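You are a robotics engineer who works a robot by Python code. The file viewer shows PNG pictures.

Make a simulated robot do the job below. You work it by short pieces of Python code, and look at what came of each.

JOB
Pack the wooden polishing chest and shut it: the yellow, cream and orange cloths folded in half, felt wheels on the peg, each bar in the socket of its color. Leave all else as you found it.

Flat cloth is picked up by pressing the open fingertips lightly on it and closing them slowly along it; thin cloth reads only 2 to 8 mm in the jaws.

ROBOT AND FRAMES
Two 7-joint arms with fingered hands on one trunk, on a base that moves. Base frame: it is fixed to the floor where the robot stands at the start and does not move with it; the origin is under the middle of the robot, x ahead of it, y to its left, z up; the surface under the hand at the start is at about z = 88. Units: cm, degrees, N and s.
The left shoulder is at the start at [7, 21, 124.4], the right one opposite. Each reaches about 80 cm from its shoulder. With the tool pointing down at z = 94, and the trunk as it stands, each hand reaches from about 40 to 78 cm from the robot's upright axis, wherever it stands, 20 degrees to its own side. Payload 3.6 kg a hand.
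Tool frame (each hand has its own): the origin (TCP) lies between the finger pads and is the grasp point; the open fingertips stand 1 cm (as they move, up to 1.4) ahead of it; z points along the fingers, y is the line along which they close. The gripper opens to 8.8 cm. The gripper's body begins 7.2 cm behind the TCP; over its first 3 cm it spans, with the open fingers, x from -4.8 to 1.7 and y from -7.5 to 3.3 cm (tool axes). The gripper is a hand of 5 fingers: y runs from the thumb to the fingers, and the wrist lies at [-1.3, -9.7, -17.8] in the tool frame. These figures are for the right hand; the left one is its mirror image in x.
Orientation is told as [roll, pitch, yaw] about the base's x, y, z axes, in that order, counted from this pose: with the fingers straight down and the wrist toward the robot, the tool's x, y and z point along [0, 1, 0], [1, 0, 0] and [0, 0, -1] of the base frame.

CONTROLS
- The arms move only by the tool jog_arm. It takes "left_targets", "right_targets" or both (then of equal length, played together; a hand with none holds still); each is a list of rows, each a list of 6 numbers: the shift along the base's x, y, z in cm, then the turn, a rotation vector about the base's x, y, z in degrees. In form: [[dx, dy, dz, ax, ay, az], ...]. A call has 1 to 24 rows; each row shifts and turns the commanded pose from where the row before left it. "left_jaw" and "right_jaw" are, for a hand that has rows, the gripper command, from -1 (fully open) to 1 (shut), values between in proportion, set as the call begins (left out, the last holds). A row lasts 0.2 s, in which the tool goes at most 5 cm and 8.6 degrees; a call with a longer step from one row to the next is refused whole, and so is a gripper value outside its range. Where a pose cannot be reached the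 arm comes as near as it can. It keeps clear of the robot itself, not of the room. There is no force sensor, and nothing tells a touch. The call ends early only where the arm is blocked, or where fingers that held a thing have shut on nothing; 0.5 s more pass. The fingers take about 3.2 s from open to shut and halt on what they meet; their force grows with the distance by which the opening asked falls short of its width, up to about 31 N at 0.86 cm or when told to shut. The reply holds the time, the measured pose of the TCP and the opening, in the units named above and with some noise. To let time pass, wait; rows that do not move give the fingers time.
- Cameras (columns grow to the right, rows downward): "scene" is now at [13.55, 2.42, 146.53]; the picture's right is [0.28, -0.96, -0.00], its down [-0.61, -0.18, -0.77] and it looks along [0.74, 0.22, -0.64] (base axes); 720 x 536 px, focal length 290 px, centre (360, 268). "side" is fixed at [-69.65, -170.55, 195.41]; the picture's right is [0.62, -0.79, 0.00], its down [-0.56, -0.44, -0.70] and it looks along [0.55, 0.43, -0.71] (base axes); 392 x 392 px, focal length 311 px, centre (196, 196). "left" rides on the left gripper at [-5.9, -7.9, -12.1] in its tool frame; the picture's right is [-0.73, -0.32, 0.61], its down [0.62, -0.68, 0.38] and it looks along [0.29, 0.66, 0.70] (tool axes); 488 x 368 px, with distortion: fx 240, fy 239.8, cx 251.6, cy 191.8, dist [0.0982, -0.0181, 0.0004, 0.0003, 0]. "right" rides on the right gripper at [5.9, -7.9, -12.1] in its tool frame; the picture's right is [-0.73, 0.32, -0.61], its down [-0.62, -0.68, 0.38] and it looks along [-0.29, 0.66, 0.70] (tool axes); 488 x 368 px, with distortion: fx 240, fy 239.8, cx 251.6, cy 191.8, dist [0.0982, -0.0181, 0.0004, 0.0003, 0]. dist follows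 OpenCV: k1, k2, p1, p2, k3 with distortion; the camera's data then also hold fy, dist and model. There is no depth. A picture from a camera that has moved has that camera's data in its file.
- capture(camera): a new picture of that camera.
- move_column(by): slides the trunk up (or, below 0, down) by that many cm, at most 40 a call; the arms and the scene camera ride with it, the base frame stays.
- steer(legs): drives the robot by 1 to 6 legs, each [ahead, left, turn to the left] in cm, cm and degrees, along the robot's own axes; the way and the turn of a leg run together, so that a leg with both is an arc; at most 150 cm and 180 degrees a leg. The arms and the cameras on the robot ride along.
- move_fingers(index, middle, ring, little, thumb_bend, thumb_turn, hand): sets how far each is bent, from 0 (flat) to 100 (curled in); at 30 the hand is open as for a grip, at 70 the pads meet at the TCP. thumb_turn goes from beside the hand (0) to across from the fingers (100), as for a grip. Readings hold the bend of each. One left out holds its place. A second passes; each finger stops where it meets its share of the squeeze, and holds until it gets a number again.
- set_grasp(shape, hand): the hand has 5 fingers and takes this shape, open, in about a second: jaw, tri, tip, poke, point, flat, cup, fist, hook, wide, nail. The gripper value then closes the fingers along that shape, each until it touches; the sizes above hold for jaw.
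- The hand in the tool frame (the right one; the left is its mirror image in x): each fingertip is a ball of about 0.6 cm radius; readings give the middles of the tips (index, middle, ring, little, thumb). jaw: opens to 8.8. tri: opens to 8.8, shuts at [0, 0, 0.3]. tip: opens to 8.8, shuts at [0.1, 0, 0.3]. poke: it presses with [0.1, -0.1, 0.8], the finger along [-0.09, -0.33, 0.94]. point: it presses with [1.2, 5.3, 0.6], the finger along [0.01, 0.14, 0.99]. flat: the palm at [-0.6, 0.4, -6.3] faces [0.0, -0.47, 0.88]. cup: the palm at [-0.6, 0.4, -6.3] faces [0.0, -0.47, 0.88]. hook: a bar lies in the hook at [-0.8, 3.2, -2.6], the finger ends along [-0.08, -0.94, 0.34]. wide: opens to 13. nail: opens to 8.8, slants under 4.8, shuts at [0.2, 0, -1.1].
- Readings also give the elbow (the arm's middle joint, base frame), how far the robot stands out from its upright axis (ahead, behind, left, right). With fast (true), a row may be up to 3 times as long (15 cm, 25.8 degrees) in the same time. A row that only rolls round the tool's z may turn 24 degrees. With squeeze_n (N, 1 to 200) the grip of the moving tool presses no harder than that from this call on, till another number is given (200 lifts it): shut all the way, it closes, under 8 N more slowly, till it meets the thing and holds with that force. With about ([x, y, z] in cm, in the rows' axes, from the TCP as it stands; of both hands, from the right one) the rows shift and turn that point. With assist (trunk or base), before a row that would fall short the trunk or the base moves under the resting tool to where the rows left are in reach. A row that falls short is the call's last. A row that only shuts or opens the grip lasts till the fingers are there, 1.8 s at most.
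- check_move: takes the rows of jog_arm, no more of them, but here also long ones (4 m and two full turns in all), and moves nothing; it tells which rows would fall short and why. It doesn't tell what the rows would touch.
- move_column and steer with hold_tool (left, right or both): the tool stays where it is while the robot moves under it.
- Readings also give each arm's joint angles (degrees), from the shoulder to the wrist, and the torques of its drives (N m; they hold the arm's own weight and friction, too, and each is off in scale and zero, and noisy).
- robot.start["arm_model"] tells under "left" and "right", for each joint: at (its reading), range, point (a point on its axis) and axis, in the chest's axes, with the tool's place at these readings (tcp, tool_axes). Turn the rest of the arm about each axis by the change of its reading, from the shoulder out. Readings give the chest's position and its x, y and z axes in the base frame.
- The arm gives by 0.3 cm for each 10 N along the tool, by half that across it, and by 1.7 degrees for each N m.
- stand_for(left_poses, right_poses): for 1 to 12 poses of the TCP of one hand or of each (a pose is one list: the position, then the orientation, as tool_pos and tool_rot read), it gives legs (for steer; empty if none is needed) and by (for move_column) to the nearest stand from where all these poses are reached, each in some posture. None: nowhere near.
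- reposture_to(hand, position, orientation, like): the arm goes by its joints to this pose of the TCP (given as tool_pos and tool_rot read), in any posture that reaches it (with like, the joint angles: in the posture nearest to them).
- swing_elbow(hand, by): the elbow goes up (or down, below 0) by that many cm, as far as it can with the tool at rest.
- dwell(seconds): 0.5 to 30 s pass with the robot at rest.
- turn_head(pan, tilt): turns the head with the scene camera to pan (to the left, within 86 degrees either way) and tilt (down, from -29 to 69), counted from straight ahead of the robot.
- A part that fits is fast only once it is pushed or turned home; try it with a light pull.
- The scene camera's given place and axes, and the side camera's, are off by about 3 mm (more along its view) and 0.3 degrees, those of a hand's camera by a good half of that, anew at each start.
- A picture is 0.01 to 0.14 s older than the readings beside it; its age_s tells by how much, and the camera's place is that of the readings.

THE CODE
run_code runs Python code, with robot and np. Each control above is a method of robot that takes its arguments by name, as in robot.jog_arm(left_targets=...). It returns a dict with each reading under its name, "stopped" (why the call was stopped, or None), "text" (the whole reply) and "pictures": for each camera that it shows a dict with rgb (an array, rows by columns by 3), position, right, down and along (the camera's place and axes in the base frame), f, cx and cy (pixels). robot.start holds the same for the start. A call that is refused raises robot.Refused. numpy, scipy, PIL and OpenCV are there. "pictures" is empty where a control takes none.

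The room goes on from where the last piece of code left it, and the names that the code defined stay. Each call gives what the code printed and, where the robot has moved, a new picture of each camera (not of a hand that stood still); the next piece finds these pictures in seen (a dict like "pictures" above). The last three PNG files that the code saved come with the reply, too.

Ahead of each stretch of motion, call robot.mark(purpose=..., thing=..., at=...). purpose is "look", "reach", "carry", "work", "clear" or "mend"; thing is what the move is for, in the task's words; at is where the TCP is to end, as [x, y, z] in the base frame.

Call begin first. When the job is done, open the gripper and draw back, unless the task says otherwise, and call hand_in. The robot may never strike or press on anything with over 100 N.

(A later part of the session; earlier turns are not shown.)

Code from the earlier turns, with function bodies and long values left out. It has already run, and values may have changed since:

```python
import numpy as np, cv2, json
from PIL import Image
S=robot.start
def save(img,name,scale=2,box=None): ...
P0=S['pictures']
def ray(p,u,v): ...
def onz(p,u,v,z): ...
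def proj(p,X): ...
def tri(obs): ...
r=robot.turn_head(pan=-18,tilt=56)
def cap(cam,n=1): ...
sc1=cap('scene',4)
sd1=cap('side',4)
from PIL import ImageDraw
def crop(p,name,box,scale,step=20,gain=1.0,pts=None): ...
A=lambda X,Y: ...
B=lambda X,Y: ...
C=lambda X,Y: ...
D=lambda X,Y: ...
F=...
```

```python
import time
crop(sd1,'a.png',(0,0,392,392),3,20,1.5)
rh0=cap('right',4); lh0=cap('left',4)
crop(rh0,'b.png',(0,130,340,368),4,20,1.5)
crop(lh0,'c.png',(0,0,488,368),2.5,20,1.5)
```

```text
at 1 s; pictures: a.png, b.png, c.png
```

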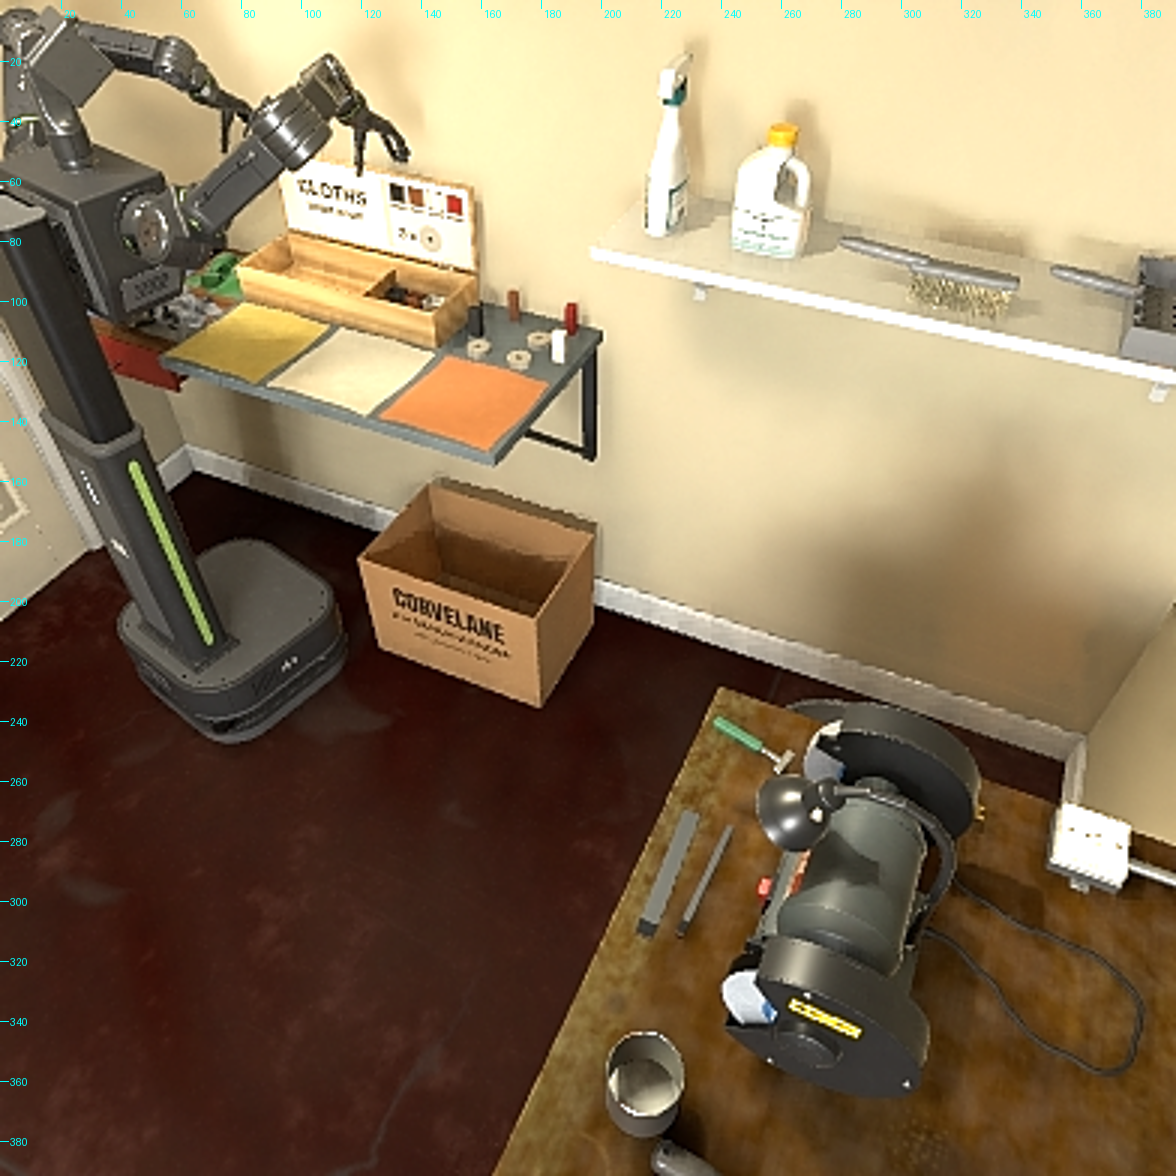

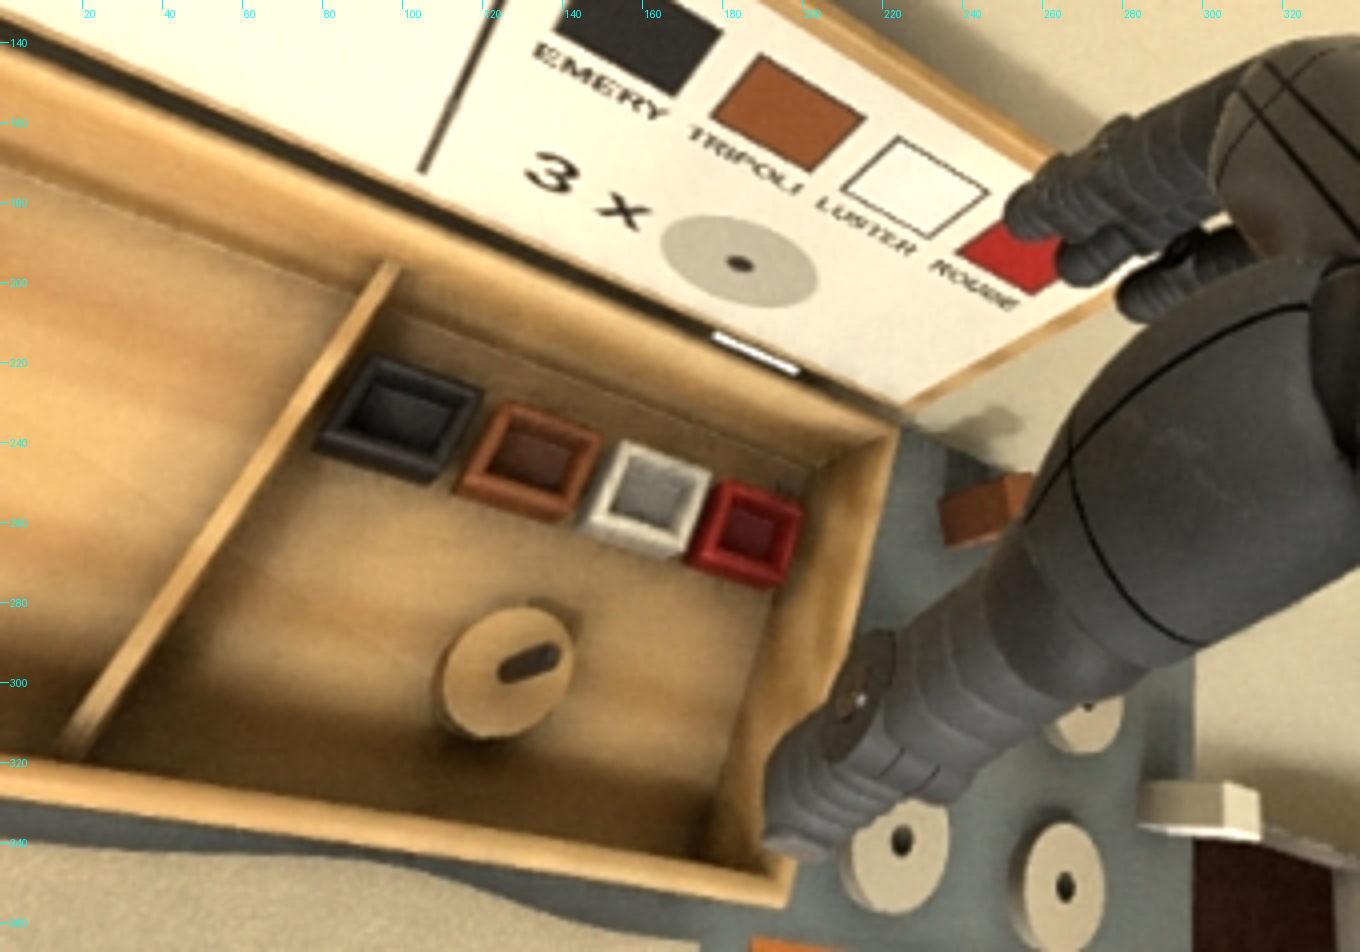

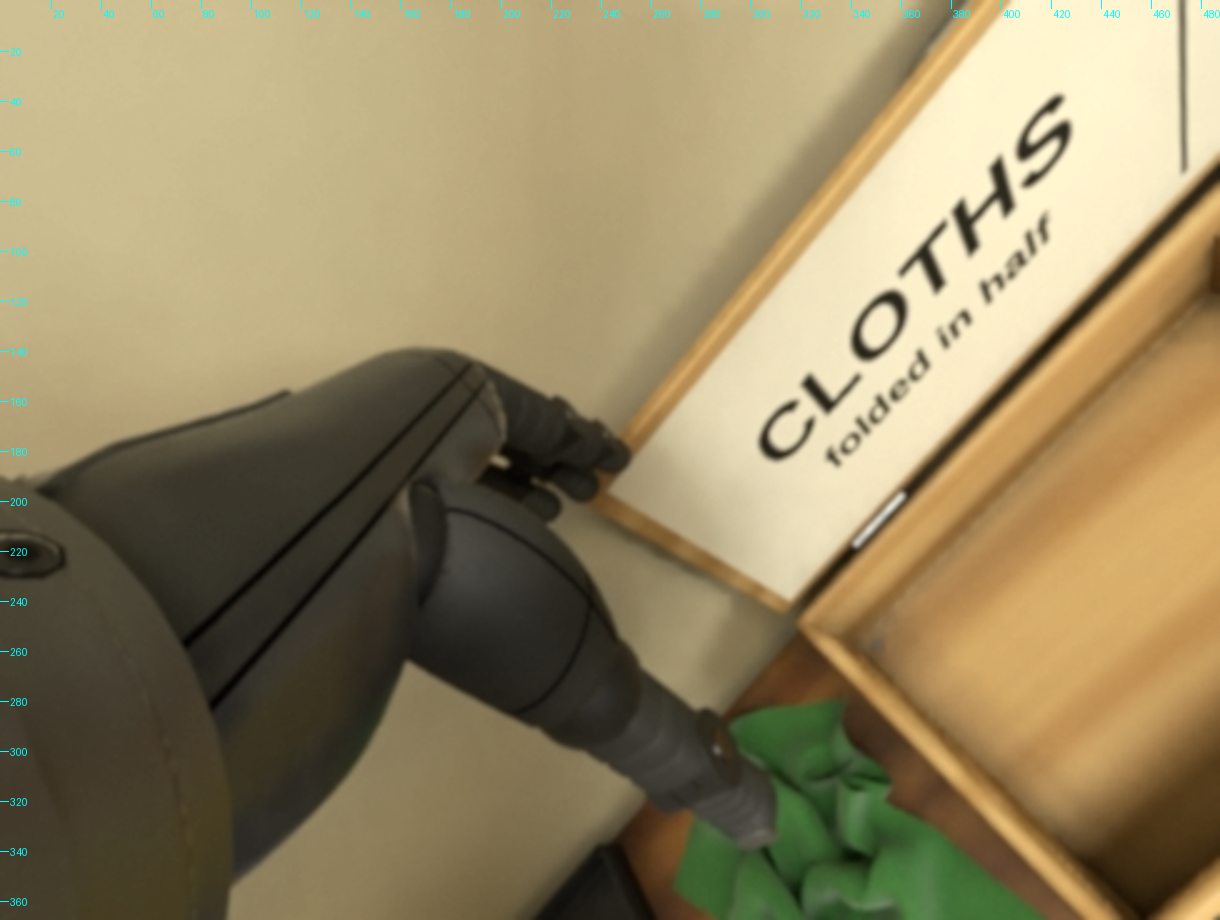

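```python
from scipy.spatial.transform import Rotation as Rot
from scipy.optimize import least_squares
E=lambda X,Y:(sd1,X/3,Y/3)
for n,(X,Y,z) in {'box bl':(381,648,0),'box br':(541,707,0),'box back r':(594,622,0),'bench c':(720,688,88),'bench e':(495,1172,88),'wall corner L':(190,470,0),'wall L':(0,620,0),'wall back':(800,675,0),'base':(235,742,3)}.items():
    print(n,onz(*E(X,Y),z))
R_=lambda X,Y:(rh0,X/4,130+Y/4)
L_=lambda X,Y:(lh0,X/2.5,Y/2.5)
F['chest FR top'].append(R_(786,908))
F['chest BR top'].append(R_(902,425))
F['chest BL top'].append(L_(797,624))
F['wheel1'].append(R_(902,841)); F['wheel2'].append(R_(1066,887))
F['or FL'].append(R_(751,939)); F['cr FR'].append(R_(701,942))
F['divider B'].append(R_(393,263))
F['lid wheel']=[A(239,227),D(687,242),R_(740,264),C(724,277)]
F['line bot']=[B(500,292),D(522,272),R_(422,173),L_(1184,172)]
F['hingeR l']=[A(277,338),D(682,301),R_(714,336)]
F['hingeR r']=[A(358,306),D(737,303),R_(798,371)]
F['hingeL l']=[B(247,412),D(196,279),L_(855,546)]
F['hingeL r']=[B(294,397),D(249,281),L_(905,494)]
F['label BL']=[B(179,428),D(131,264),L_(789,600)]
F['label TL']=[B(46,255),D(124,75),L_(609,493)]
F['label BR']=[A(456,243),D(813,293),R_(901,403)]
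F['peg base']=[A(425,651),D(710,507),R_(508,673)]
F['peg tip']=[A(437,540),D(741,463),R_(556,654)]
F['sock red']=[A(465,459),D(771,407),R_(750,534)]
F['sock white']=[A(372,498),D(701,403),R_(650,499)]
F['sock brown']=[A(270,544),D(632,401),R_(532,460)]
F['sock black']=[A(167,588),D(565,398),R_(400,417)]
camname={id(sc1):'scene',id(P0['scene']):'scene',id(sd1):'side',id(rh0):'right',id(lh0):'left'}
SIG={'scene':(0.3,0.3),'side':(0.3,0.3),'right':(0.17,0.17),'left':(0.17,0.17)}
def corr(p,c):
    q=dict(p); M=np.stack([p['right'],p['down'],p['along']],1)
    q['position']=np.array(p['position'])+M@c[:3]
    M2=M@Rot.from_rotvec(np.radians(c[3:6])).as_matrix()
    q['right'],q['down'],q['along']=M2.T
    return q
def bundle(F,camname,extra=None):
    keys=list(F); cams=['scene','side','right','left']
    x0=np.concatenate([np.zeros(24)]+[tri(F[k])[0] for k in keys])
    def res(x):
        cc={c:x[6*i:6*i+6] for i,c in enumerate(cams)}; out=[]
        for c in cams: out+=list(cc[c][:3]/SIG[c][0]/np.array([1,1,1.5]))+list(cc[c][3:]/SIG[c][1])
        cache={}
        X={k:x[24+3*i:27+3*i] for i,k in enumerate(keys)}
        for k in keys:
            for p,u,v in F[k]:
                if id(p) not in cache: cache[id(p)]=corr(p,cc[camname[id(p)]])
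                out+=list((proj(cache[id(p)],X[k])[0]-[u,v])/0.5)
        if extra: out+=extra(X)
        return np.array(out)
    s=least_squares(res,x0,loss='soft_l1')
    return {c:s.x[6*i:6*i+6] for i,c in enumerate(cams)},{k:s.x[24+3*i:27+3*i] for i,k in enumerate(keys)},s
flat=['yel FL','yel FR','yel NR','cr FL','cr FR','cr NL','cr NR','or FL','or FR','or NL','or NR']
rim=['chest FR top','chest FL top','chest BL top','chest BR top']
def extra(X):
    z=np.array([X[k][2] for k in flat]); z2=np.array([X[k][2] for k in rim])
    return list((z-z.mean())/0.05)+list((z2-z2.mean())/0.05)
CC,XX,s=bundle(F,camname,extra)
print(CC)
a=XX['chest FL top']+XX['chest BL top']-XX['chest FR top']-XX['chest BR top']
TH=np.degrees(np.arctan2(-a[0],a[1])); print('theta',TH)
def Rz(t): return Rot.from_euler('z',t,degrees=True).as_matrix()
def toS(X): return Rz(-TH)@np.array(X,float)
def toB(X): return Rz(TH)@np.array(X,float)
for k in XX: print(k,XX[k],'S',toS(XX[k]),[np.round(proj(corr(p,CC[camname[id(p)]]),XX[k])[0]-[u,v],1).tolist() for p,u,v in F[k]])
```

```text
box bl [ 27.53 -21.37   0.  ]
box br [ 39.35 -69.24   0.  ]
box back r [ 71.58 -61.67   0.  ]
bench c [   9.07 -133.19   88.  ]
bench e [ -56.83 -148.64   88.  ]
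wall corner L [42.23 87.27  0.  ]
wall L [-32.16  71.51   0.  ]
wall back [  90.63 -117.11    0.  ]
base [-17.69 -17.93   3.  ]
{'scene': array([ 0.45, -0.11,  0.04,  0.27,  0.08, -0.08]), 'side': array([-0.01, -0.  ,  0.06, -0.03, -0.13,  0.15]), 'right': array([ 0.04,  0.01,  0.12, -0.08,  0.03,  0.06]), 'left': array([-0.06,  0.15, -0.01, -0.06, -0.01, -0.02])}
theta 13.077438394384991
chest FR top [ 49.25 -35.38  96.42] S [ 39.97 -45.61  96.42] [[0.1, 0.5], [-0.8, 0.5], [0.4, -0.1], [-0.1, -0.5]]
chest FR bot [ 49.08 -35.31  88.68] S [ 39.81 -45.5   88.68] [[0.2, -0.7], [-0.0, 0.0], [-0.3, 0.3]]
chest FL top [37.76 15.04 96.41] S [40.18  6.1  96.41] [[0.1, 0.5], [-0.2, -0.4], [0.1, -0.4]]
chest BL top [55.32 19.03 96.41] S [58.19  6.02 96.41] [[-0.1, -0.0], [-0.2, -0.2], [-0.5, 0.3], [0.2, -0.5]]
chest BR top [ 67.23 -31.32  96.41] S [ 58.4  -45.72  96.41] [[0.3, -0.4], [0.0, 0.1], [-0.5, -0.3], [-0.1, 0.5]]
lid TR [ 68.89 -31.08 115.37] S [ 60.07 -45.86 115.37] [[0.5, -0.2], [-0.1, 0.2], [-0.4, 0.1]]
lid TL [ 57.82  19.9  114.85] S [ 60.83   6.3  114.85] [[-0.1, 0.4], [0.3, -0.3]]
yel FL [36.49 14.24 88.36] S [38.76  5.62 88.36] [[-0.1, 0.0], [0.3, -0.3], [0.0, 0.1]]
yel FR [ 41.78 -10.22  88.37] S [ 38.39 -19.41  88.37] [[-0.1, -0.4], [0.8, 0.5], [-0.2, 0.4]]
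yel NR [ 17.08 -15.21  88.36] S [ 13.2  -18.68  88.36] [[0.0, -0.0], [-0.0, -0.0]]
cr FL [ 42.65 -12.22  88.36] S [ 38.78 -21.56  88.36] [[-0.2, 0.2], [0.7, 0.0], [0.1, -0.0]]
cr FR [ 47.94 -36.55  88.36] S [ 38.43 -46.45  88.36] [[-0.3, -0.3], [0.3, 0.3], [-0.2, -0.1], [0.1, 0.5]]
cr NL [ 18.03 -17.21  88.36] S [ 13.67 -20.85  88.36] [[0.0, -0.1], [-0.3, 0.0]]
cr NR [ 23.29 -41.54  88.36] S [ 13.28 -45.73  88.36] [[0.0, 0.1], [0.1, -0.3]]
or FL [ 48.77 -38.61  88.36] S [ 38.77 -48.65  88.36] [[-0.3, -0.0], [0.2, -0.1], [-0.4, 0.0], [0.5, 0.4]]
or FR [ 53.95 -62.93  88.36] S [ 38.31 -73.5   88.36] [[-0.0, 0.0], [0.1, 0.2]]
or NL [ 24.25 -43.79  88.36] S [ 13.72 -48.14  88.36] [[0.0, -0.1], [-0.3, 0.0]]
or NR [ 29.51 -68.05  88.36] S [ 13.35 -72.96  88.36] [[0.0, 0.0], [0.0, -0.3]]
shelf NR [ 29.26 -70.09  87.73] S [ 12.64 -74.9   87.73] [[0.0, 0.1], [0.2, -0.2]]
wheel1 [ 54.18 -42.94  89.75] S [ 43.06 -54.09  89.75] [[-0.1, -0.1], [-0.2, 0.1], [0.1, 0.1], [-0.0, -0.1]]
wheel2 [ 56.2  -52.7   89.73] S [ 42.82 -64.05  89.73] [[-0.1, 0.0], [0.1, -0.0], [0.2, -0.1], [-0.2, -0.0]]
wheel3 [ 64.59 -51.1   89.72] S [ 51.35 -64.39  89.72] [[-0.2, 0.1], [0.1, -0.1], [0.1, -0.0]]
black top [ 59.21 -38.05  94.36] S [ 49.06 -50.46  94.36] [[-0.4, 0.7], [-0.1, 0.2], [0.4, -0.4]]
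brown top [ 69.16 -40.1   94.7 ] S [ 58.29 -54.71  94.7 ] [[0.2, 0.3], [-0.1, 0.1], [-0.0, -0.3]]
red top [ 72.56 -53.61  94.71] S [ 58.55 -68.64  94.71] [[0.2, -0.2], [-0.0, 0.0], [-0.2, 0.1]]
white top [ 62.37 -58.65  94.72] S [ 47.48 -71.25  94.72] [[-0.0, -0.0], [-0.0, 0.0]]
divider B [ 61.35 -10.57  94.17] S [ 57.37 -24.17  94.17] [[-0.6, 0.0], [-0.3, -0.3], [0.2, 0.5], [0.1, -0.1]]
lid wheel [ 65.07 -19.95 102.6 ] S [ 58.87 -34.16 102.6 ] [[0.1, -0.1], [-0.2, -0.1], [0.0, 0.1], [-0.1, 0.1]]
line bot [62.63 -9.68 98.86] S [ 58.82 -23.61  98.86] [[0.2, 0.1], [-0.4, -0.1], [-0.0, 0.1], [-0.0, -0.1]]
hingeR l [ 65.04 -21.55  96.9 ] S [ 58.48 -35.71  96.9 ] [[-0.0, -0.0], [-0.2, -0.2], [0.1, 0.2]]
hingeR r [ 66.19 -25.53  96.67] S [ 58.7  -39.84  96.67] [[0.1, -0.1], [-0.3, -0.0], [0.0, 0.1]]
hingeL l [56.93 13.5  97.03] S [58.51  0.27 97.03] [[0.1, 0.4], [0.0, -0.8], [0.0, -0.0]]
hingeL r [57.83  9.58 96.85] S [58.49 -3.76 96.85] [[0.6, -0.6], [0.0, -0.1], [-0.1, 0.7]]
label BL [56.03 18.37 98.02] S [58.73  5.22 98.02] [[0.3, 0.1], [0.0, -0.5], [-0.1, 0.2]]
label TL [ 55.93  18.19 115.3 ] S [ 58.59   5.06 115.3 ] [[0.1, -0.2], [-0.1, 0.1], [-0.0, 0.0]]
label BR [ 67.17 -30.13  98.15] S [ 58.61 -44.54  98.15] [[0.1, -0.6], [-0.5, 0.2], [0.1, 0.2]]
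peg base [ 52.06 -23.46  91.26] S [ 45.4  -34.63  91.26] [[-0.1, -0.1], [-0.2, 0.0], [0.1, 0.2]]
peg tip [ 52.27 -23.51  96.52] S [ 45.6  -34.73  96.52] [[-0.1, 2.4], [0.4, -0.4], [-0.1, -0.1]]
sock red [ 60.82 -28.61  92.11] S [ 52.77 -41.63  92.11] [[-0.1, -0.3], [0.2, 0.8], [-0.1, -0.3]]
sock white [ 59.74 -23.94  92.19] S [ 52.77 -36.84  92.19] [[-0.3, -0.1], [1.0, 0.7], [-0.1, -0.5]]
sock brown [ 58.58 -19.12  92.14] S [ 52.74 -31.88  92.14] [[-0.2, -0.0], [0.6, 0.4], [-0.1, -0.4]]
sock black [ 57.39 -14.4   92.3 ] S [ 52.64 -27.01  92.3 ] [[-0.2, 0.1], [0.5, 0.2], [-0.1, -0.3]]
at 1 s; pictures: none, as the robot has not moved
```

```python
R0=np.array([[0,1,0],[1,0,0],[0,0,-1]],float).T
def Rrpy(rpy): return Rot.from_euler('xyz',rpy,degrees=True).as_matrix()@R0
def rpyR(R): return Rot.from_matrix(R@R0.T).as_euler('xyz',degrees=True)
AM=S['arm_model']
def fk(hand,q,pts=False):
    m=AM[hand]; R=np.eye(3); t=np.zeros(3); P=[]
    for i in range(7):
        a=np.array(m['axis'][i]);a/=np.linalg.norm(a);p=np.array(m['point'][i])
        P.append(R@p+t)
        Ri=Rot.from_rotvec(a*np.radians(q[i]-m['at'][i])).as_matrix()
        t=R@(p-Ri@p)+t; R=R@Ri
    pos=R@np.array(m['tcp'])+t; Rt=R@np.array(m['tool_axes']).T
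    return (pos,Rt,np.array(P)) if pts else (pos,Rt)
def ik(hand,pos,R,q0,w=0.02):
    rg=np.array(AM[hand]['range']); mid=rg.mean(1); half=(rg[:,1]-rg[:,0])/2
    def f(q):
        p,Rt=fk(hand,q)
        return np.concatenate([p-pos,Rot.from_matrix(Rt@R.T).as_rotvec()*30,0.3*((q-mid)/half)**5,w*(q-q0)/30])
    s=least_squares(f,np.clip(q0,rg[:,0]+.1,rg[:,1]-.1),bounds=(rg[:,0],rg[:,1]),xtol=1e-4,ftol=1e-4)
    q=s.x; return q,np.linalg.norm(s.fun[:6]),np.min(np.minimum(q-rg[:,0],rg[:,1]-q))
qL=np.array(S['left_joint angles']);qR=np.array(S['right_joint angles'])
for cz in (124.4,114,134):
  print('chest z',cz)
  for x in (36,42,48,60,70,76):
    row=[]
    for y in (-35,-22,-9,5,15):
        q,e,mg=ik('right',np.array([x,y,90-cz]),R0,qR)
        row.append('%4.1f/%3.0f'%(e,mg))
    print(x,row)
print(tri([(sc1,650,77),(sd1,197,82.5)]), toS(tri([(sc1,650,77),(sd1,197,82.5)])[0]))
def poseB(p,rpy=(0,0,0)):
    R=Rz(TH)@Rrpy(rpy); return list(np.round(toB(p),2))+list(np.round(rpyR(R),2))
for cy in (-6.7,-33.6,-60.8):
    Lp=[poseB([26,cy+9,89.5]),poseB([26,cy+9,108]),poseB([43,-0.3,108]),poseB([53,-0.3,90.5])]
    Rp=[poseB([26,cy-9,89.5]),poseB([26,cy-9,108]),poseB([43,-18.3,108]),poseB([53,-18.3,90.5])]
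    try:
        r=robot.stand_for(left_poses=Lp,right_poses=Rp); print(cy,r['text'])
    except Exception as e: print(e)
```

```text
chest z 124.4
36 [' 0.0/  4', ' 2.0/  0', ' 6.7/  0', '16.2/  0', '23.8/  0']
42 [' 0.0/  6', ' 0.4/  0', ' 6.4/  0', '16.1/  0', '23.7/  0']
48 [' 0.0/  3', ' 0.0/  0', ' 7.0/  0', '16.7/  0', '24.2/  0']
60 [' 1.7/  0', ' 4.5/  0', '10.8/  0', '19.8/  0', '27.0/  0']
70 [' 8.4/  0', '10.6/  0', '16.0/  0', '24.1/  0', '30.8/  0']
76 ['12.9/  0', '14.8/  0', '19.7/  0', '27.3/  0', '33.7/  0']
chest z 114
36 [' 0.0/  3', ' 3.0/  0', ' 1.5/  0', '11.6/  0', '19.6/  0']
42 [' 0.0/ 14', ' 0.0/  5', ' 0.6/  0', '11.4/  0', '19.5/  0']
48 [' 0.0/ 26', ' 0.0/ 14', ' 1.2/  0', '11.9/  0', '20.0/  0']
60 [' 0.0/  9', ' 0.0/  2', ' 5.3/  0', '15.1/  0', '22.8/  0']
70 [' 2.6/  0', ' 5.0/  0', '10.9/  0', '19.7/  0', '26.8/  0']
76 [' 7.6/  0', ' 9.7/  0', '14.9/  0', '23.0/  0', '29.8/  0']
chest z 134
36 [' 0.0/  7', ' 8.7/  0', '13.4/  0', '21.9/  0', '28.8/  0']
42 [' 5.7/  0', ' 8.0/  0', '13.3/  0', '21.9/  0', '28.9/  0']
48 [' 6.5/  0', ' 8.3/  0', '13.9/  0', '22.4/  0', '29.4/  0']
60 ['10.0/  0', '12.0/  0', '17.4/  0', '25.4/  0', '32.1/  0']
70 ['15.4/  0', '17.3/  0', '22.0/  0', '29.4/  0', '35.7/  0']
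76 ['19.3/  0', '21.0/  0', '25.4/  0', '32.4/  0', '38.5/  0']
(array([ 53.7 , -73.78, 119.61]), [array([ 1.6, -6.8]), array([-0.7,  2.1])]) [ 35.61 -84.02 119.61]
-6.7 legs: [[-7.5, 15.0, 0.0], [0.0, 0.0, -15.0]]
by: -10.0
-33.6 legs: [[0.0, 0.0, -15.0]]
by: -10.0
-60.8 legs: None
by: None
at 1 s; pictures: scene, side
```

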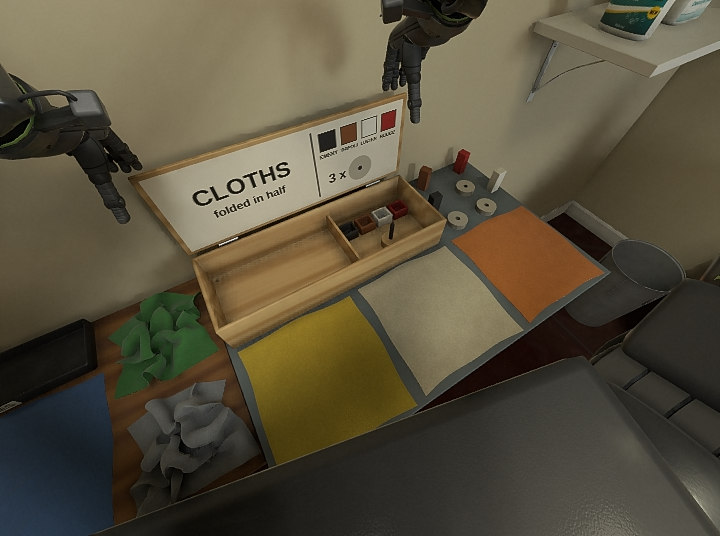

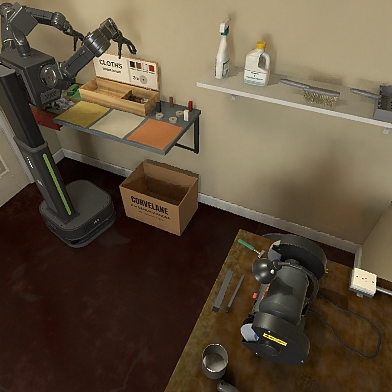

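```python
print(fk('right',qL)[0],fk('left',qL)[0])
rng=np.random.default_rng(0)
rg=np.array(AM['right']['range'])
def ikall(hand,pos,R,n=30):
    out=[]
    for i in range(n):
        q0=rg[:,0]+rng.random(7)*(rg[:,1]-rg[:,0])
        q,e,mg=ik(hand,pos,R,q0,w=0.0)
        if e<0.2 and not any(np.abs(q-o[0]).max()<10 for o in out): out.append((q,mg,fk(hand,q,True)[2][3]))
    return sorted(out,key=lambda o:-o[1])
t=time.time()
for p in ([44,-9,-34],[70,-9,-34],[44,-9,-24],[70,-9,-24],[44,-9,-14],[70,-9,-14]):
    print(p)
    for q,mg,el in ikall('right',np.array(p,float),R0,16): print('  ',q.round(0),round(mg),el.round(0))
print(time.time()-t)
```

```text
[ 47.61 -16.04  -4.55] [47.61 16.06 -4.54]
[44, -9, -34]
   [  93.   31. -128.  123. -149.   69.  -66.] 12 [ 34. -35.  -0.]
   [  90.   33. -125.  123.   31.  -70.  112.] 11 [ 34. -35.  -1.]
[70, -9, -34]
   [  79.   12. -105.   48. -118.   44. -125.] 35 [ 37. -24.  -7.]
   [ 71.  12. -86.  48.  49. -50.  49.] 31 [ 36. -25.  -9.]
[44, -9, -24]
   [ 112.   32. -127.  131. -132.   67.  -68.] 13 [ 33. -35.   9.]
   [ 112.   32. -127.  131.   48.  -68.  111.] 13 [ 33. -36.   8.]
[70, -9, -24]
   [  90.   16. -105.   58. -112.   52. -126.] 29 [ 37. -27.  -0.]
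   [ 87.  17. -98.  58.  63. -55.  53.] 26 [ 37. -27.  -2.]
[44, -9, -14]
   [ 129.   34. -124.  132. -111.   65.  -79.] 12 [ 28. -36.  16.]
   [ 129.   34. -123.  132.   69.  -65.  101.] 12 [ 28. -36.  16.]
   [-52. 145.  58. 132.  69. -67. 101.] 2 [ 29. -37.  15.]
   [ -52.  145.   58.  132. -111.   67.  -79.] 2 [ 29. -37.  15.]
[70, -9, -14]
   [ 102.   16. -107.   59. -100.   58. -130.] 23 [ 36. -27.   6.]
   [ 101.   17. -105.   60.   78.  -59.   49.] 22 [ 36. -27.   5.]
3.51019287109375
at 1 s; pictures: none, as the robot has not moved
```

```python
qA=np.array([112,32,-127,125,-120,62,-90.]); qB=np.array([112,32,-127,125,60,-62,90.])
for cz in (124.4,117):
 for z in (89.5,108):
  print('chest z',cz,'z',z)
  for x in (42,46,50,63,73,78):
    row=[]
    for y in (-45,-35,-22,-9,0,6,12,20,28):
        q,e,mg=ik('right',np.array([x,y,z-cz]),R0,qB,w=0.005)
        row.append('%4.1f/%3.0f'%(e,mg))
    print(x,row)
for tgt in (qA,qB):
    q1,e,mg=ik('right',np.array([46,-12,-14.]),R0,tgt); print(q1,e,mg)
    for s_ in np.linspace(0,1,9):
        p,R,P=fk('right',qR+(q1-qR)*s_,True); print(p.round(0),P[3].round(0),P[5].round(0))
```

```text
chest z 124.4 z 89.5
42 [' 0.0/ 36', ' 0.0/ 23', ' 0.0/ 15', ' 0.0/  9', ' 0.0/ 10', ' 0.0/ 11', ' 0.0/ 10', ' 0.0/  2', ' 3.6/  0']
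46 [' 0.0/ 43', ' 0.0/ 30', ' 0.0/ 20', ' 0.0/ 12', ' 0.0/ 13', ' 0.0/ 13', ' 0.0/ 12', ' 0.0/  4', ' 3.8/  0']
50 [' 0.0/ 48', ' 0.0/ 37', ' 0.0/ 23', ' 0.0/ 16', ' 0.0/ 15', ' 0.0/ 15', ' 0.0/ 14', ' 0.0/  4', ' 4.6/  0']
63 [' 0.0/ 42', ' 0.0/ 39', ' 0.0/ 31', ' 0.0/ 26', ' 0.0/ 24', ' 0.0/ 22', ' 0.0/  7', ' 3.9/  0', ' 9.4/  0']
73 [' 3.8/  9', ' 0.9/ 10', ' 0.0/ 29', ' 0.1/ 13', ' 2.1/  9', ' 4.0/  5', ' 6.3/  1', '10.2/  0', '14.9/  0']
78 [' 7.8/  9', ' 5.1/  9', ' 3.5/  9', ' 4.3/  9', ' 6.2/  9', ' 8.0/  5', '10.2/  3', '13.8/  0', '18.1/  0']
chest z 124.4 z 108
42 [' 0.0/ 26', ' 0.0/ 12', ' 0.0/  4', ' 0.0/  8', ' 0.0/ 18', ' 0.0/ 18', ' 0.0/ 15', ' 0.0/  3', ' 3.5/  0']
46 [' 0.0/ 34', ' 0.0/ 18', ' 0.0/ 12', ' 0.0/ 16', ' 0.0/ 18', ' 0.0/ 18', ' 0.0/ 16', ' 0.0/  4', ' 3.4/  0']
50 [' 0.0/ 24', ' 0.0/ 20', ' 0.0/ 16', ' 0.0/ 17', ' 0.0/ 18', ' 0.0/ 18', ' 0.0/ 17', ' 0.0/  4', ' 3.7/  0']
63 [' 0.0/ 27', ' 0.0/ 25', ' 0.0/ 23', ' 0.0/ 21', ' 0.0/ 20', ' 0.0/ 19', ' 0.0/ 12', ' 2.1/  0', ' 7.7/  0']
73 [' 1.6/  9', ' 0.0/ 27', ' 0.0/ 26', ' 0.0/ 24', ' 0.0/ 13', ' 1.8/  4', ' 4.2/  0', ' 8.1/  0', '12.9/  0']
78 [' 5.6/  9', ' 2.9/  9', ' 1.4/  9', ' 2.1/  9', ' 4.0/  9', ' 5.8/  6', ' 8.0/  1', '11.6/  0', '16.0/  0']
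chest z 117 z 89.5
42 [' 0.0/ 29', ' 0.0/ 16', ' 0.0/  7', ' 0.0/ 11', ' 0.0/ 14', ' 0.0/ 14', ' 0.0/ 12', ' 0.0/  2', ' 3.7/  0']
46 [' 0.0/ 37', ' 0.0/ 23', ' 0.0/ 16', ' 0.0/ 13', ' 0.0/ 15', ' 0.0/ 15', ' 0.0/ 14', ' 0.0/  3', ' 3.5/  0']
50 [' 0.0/ 40', ' 0.0/ 31', ' 0.0/ 20', ' 0.0/ 16', ' 0.0/ 16', ' 0.0/ 16', ' 0.0/ 15', ' 0.0/  4', ' 4.0/  0']
63 [' 0.0/ 36', ' 0.0/ 33', ' 0.0/ 27', ' 0.0/ 23', ' 0.0/ 22', ' 0.0/ 20', ' 0.0/ 12', ' 2.7/  0', ' 8.3/  0']
73 [' 2.3/  9', ' 0.0/ 26', ' 0.0/ 32', ' 0.0/ 29', ' 0.6/ 10', ' 2.5/  4', ' 4.9/  0', ' 8.9/  0', '13.7/  0']
78 [' 6.3/  9', ' 3.6/  9', ' 2.1/  9', ' 2.8/  9', ' 4.7/  9', ' 6.6/  5', ' 8.8/  2', '12.4/  0', '16.8/  0']
chest z 117 z 108
42 [' 0.0/ 29', ' 0.0/ 15', ' 0.0/  7', ' 0.0/ 11', ' 0.0/ 18', ' 0.0/ 18', ' 0.0/ 17', ' 0.0/  4', ' 3.3/  0']
46 [' 0.0/ 32', ' 0.0/  9', ' 0.0/ 12', ' 0.0/ 16', ' 0.0/ 18', ' 0.0/ 19', ' 0.0/ 17', ' 0.0/  5', ' 3.4/  0']
50 [' 0.0/ 13', ' 0.0/ 13', ' 0.0/ 14', ' 0.0/ 17', ' 0.0/ 18', ' 0.0/ 19', ' 0.0/ 17', ' 0.0/  4', ' 3.9/  0']
63 [' 0.0/ 21', ' 0.0/ 21', ' 0.0/ 20', ' 0.0/ 20', ' 0.0/ 19', ' 0.0/ 17', ' 0.0/ 11', ' 2.5/  0', ' 8.0/  0']
73 [' 2.1/  9', ' 0.0/ 21', ' 0.0/ 22', ' 0.0/ 20', ' 0.4/ 10', ' 2.3/  4', ' 4.6/  0', ' 8.5/  0', '13.2/  0']
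78 [' 6.0/  9', ' 3.4/  9', ' 1.9/  9', ' 2.6/  9', ' 4.4/  9', ' 6.2/  6', ' 8.3/  2', '11.9/  0', '16.2/  0']
[ 126.42   41.28 -122.46  129.41 -112.48   65.52  -86.84] 0.003357423688567406 14.586914215925702
[ 52. -22.  -1.] [ 20. -42.  18.] [ 42. -23.  17.]
[ 50. -34.  -0.] [ 12. -47.  16.] [ 39. -34.  17.]
[ 47. -40.  -3.] [  8. -50.  11.] [ 35. -40.  13.]
[ 46. -39.  -8.] [  7. -51.   5.] [ 35. -42.   8.]
[ 47. -32. -12.] [ 11. -52.  -1.] [ 37. -39.   4.]
[ 48. -23. -13.] [ 17. -50.  -2.] [ 39. -32.   3.]
[ 47. -15. -13.] [ 23. -47.  -0.] [ 39. -24.   3.]
[ 46. -11. -14.] [ 27. -44.   6.] [ 38. -17.   4.]
[ 46. -12. -14.] [ 27. -39.  13.] [ 36. -13.   4.]
[ 126.25   41.39 -122.25  129.42   67.49  -65.68   93.08] 0.00324405737094501 14.575178967665607
[ 52. -22.  -1.] [ 20. -42.  18.] [ 42. -23.  17.]
[ 50. -25.   3.] [ 12. -47.  16.] [ 39. -34.  17.]
[ 51. -28.   8.] [  8. -50.  11.] [ 35. -40.  13.]
[ 52. -32.  11.] [  7. -51.   5.] [ 35. -42.   8.]
[ 56. -32.   8.] [ 11. -52.  -0.] [ 37. -39.   4.]
[ 58. -25.   2.] [ 17. -50.  -2.] [ 39. -32.   3.]
[ 56. -14.  -3.] [ 23. -47.  -0.] [ 39. -24.   3.]
[51. -8. -9.] [ 27. -44.   6.] [ 38. -17.   4.]
[ 46. -12. -14.] [ 27. -39.  13.] [ 36. -13.   4.]
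at 1 s; pictures: none, as the robot has not moved
```

```python
ST={'r':r}
def upd(r):
    if 'left_tool_pos' in r: ST['r']=r
    return r
ST['r']=upd(robot.capture(camera='side')) if 'left_tool_pos' in robot.capture(camera='side') else S
def rpyS(r,h): return rpyR(Rz(-TH)@Rrpy(r[h+'_tool_rot']))
def show(r=None,hands=('left','right')):
    r=r or ST['r']
    b=r['robot x, y, heading']
    print('t',r['clock'],'stopped',r['stopped'],'base S',toS([b[0],b[1],0])[:2],round(b[2]-TH,2),'chest z',r['chest position'][2])
    for h in hands:
        print(' ',h,'S',toS(r[h+'_tool_pos']),rpyS(r,h),'w',r[h+'_gripper_width'],'q',r[h+'_joint angles'])
        print('     bend',r[h+'_bend'],'tq',r[h+'_joint torques'])
def leg_to(xs,ys,hd=0):
    b=ST['r']['robot x, y, heading']
    d=Rz(-b[2])@(toB([xs,ys,0])-np.array([b[0],b[1],0])); th=np.radians(TH+hd-b[2])
    if abs(th)>1e-4:
        V=np.array([[np.sin(th),-(1-np.cos(th))],[1-np.cos(th),np.sin(th)]])/th; a=np.linalg.solve(V,d[:2])
    else: a=d[:2]
    return [float(round(a[0],2)),float(round(a[1],2)),float(round(np.degrees(th),2))]
def mark(purpose,thing,pS): robot.mark(purpose=purpose,thing=thing,at=[float(round(v,1)) for v in toB(pS)])
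lg=leg_to(-17.5,-15); print(lg)
mark('reach','yellow cloth',[26,-15.7,89.5])
r=upd(robot.steer(legs=[lg])); show()
```

```text
[-15.71, -16.94, 12.98]
t 3.3 stopped None base S [-17.24 -15.11] 0.22 chest z 124.37
  left S [ 31.32   1.45 119.33] [-0.2   0.3   0.02] w 8.78 q [136.9, 48.6, -118.7, 121.9, 84.3, -68.5, 72.7]
     bend [30.0, 30.0, 30.0, 30.0, 30.0, 97.0] tq [6.87, -3.38, 4.12, -2.41, -0.36, 0.07, -0.01]
  right S [ 35.49 -36.7  122.75] [-0.1   0.3   0.02] w 8.78 q [-30.1, 133.2, 44.1, 109.8, -83.6, 58.2, -125.2]
     bend [30.0, 30.0, 30.0, 30.0, 30.0, 97.0] tq [9.07, 5.11, 5.13, -2.99, -0.37, -0.2, 0.03]
at 3 s; pictures: scene, right, left, side
```

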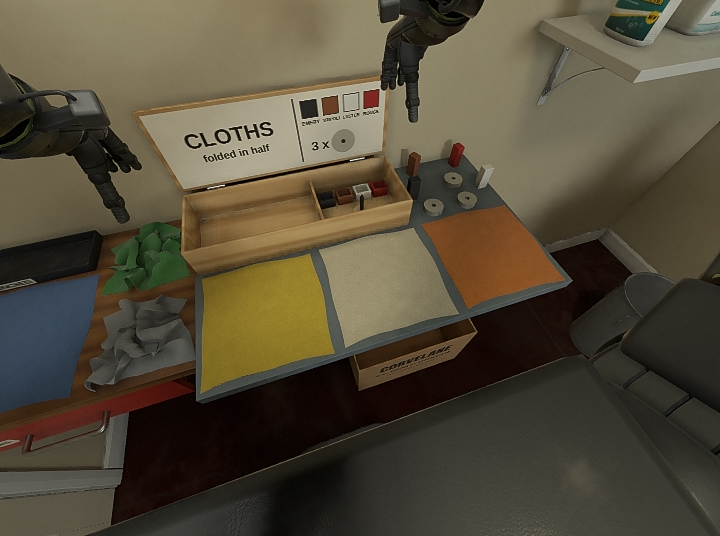

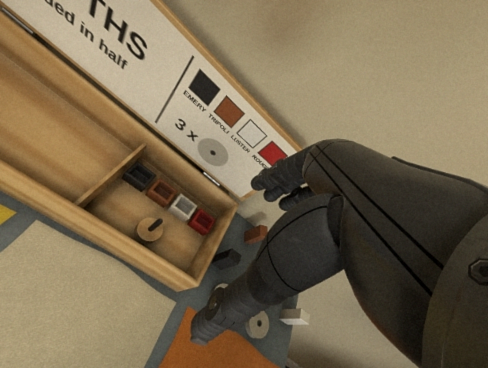

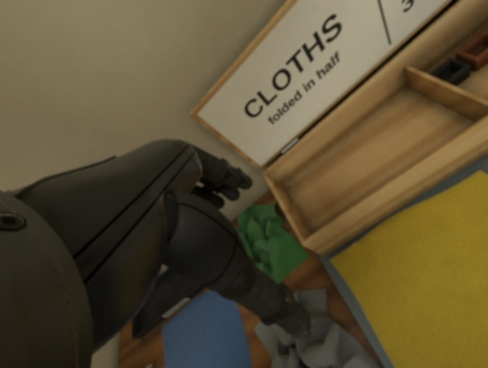

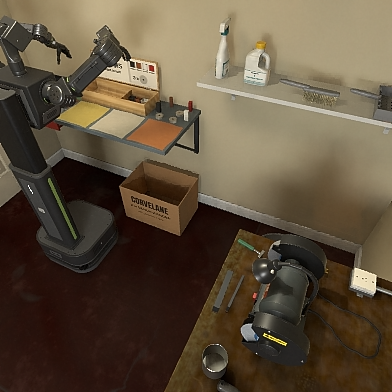

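```python
sc2=cap('scene',4); rh2=cap('right',4); lh2=cap('left',4)
camname.update({id(sc2):'scene',id(rh2):'right',id(lh2):'left'})
allp=np.array(list(XX.values()))
crop(sc2,'a.png',(170,130,590,410),3.2,20,1.3,proj(corr(sc2,CC['scene']),allp)-0.5)
crop(rh2,'b.png',(0,100,340,368),4,20,1.4,proj(corr(rh2,CC['right']),allp)-0.5)
crop(lh2,'c.png',(170,50,488,368),3.5,20,1.5,proj(corr(lh2,CC['left']),allp)-0.5)
```

```text
at 3 s; pictures: a.png, b.png, c.png
```

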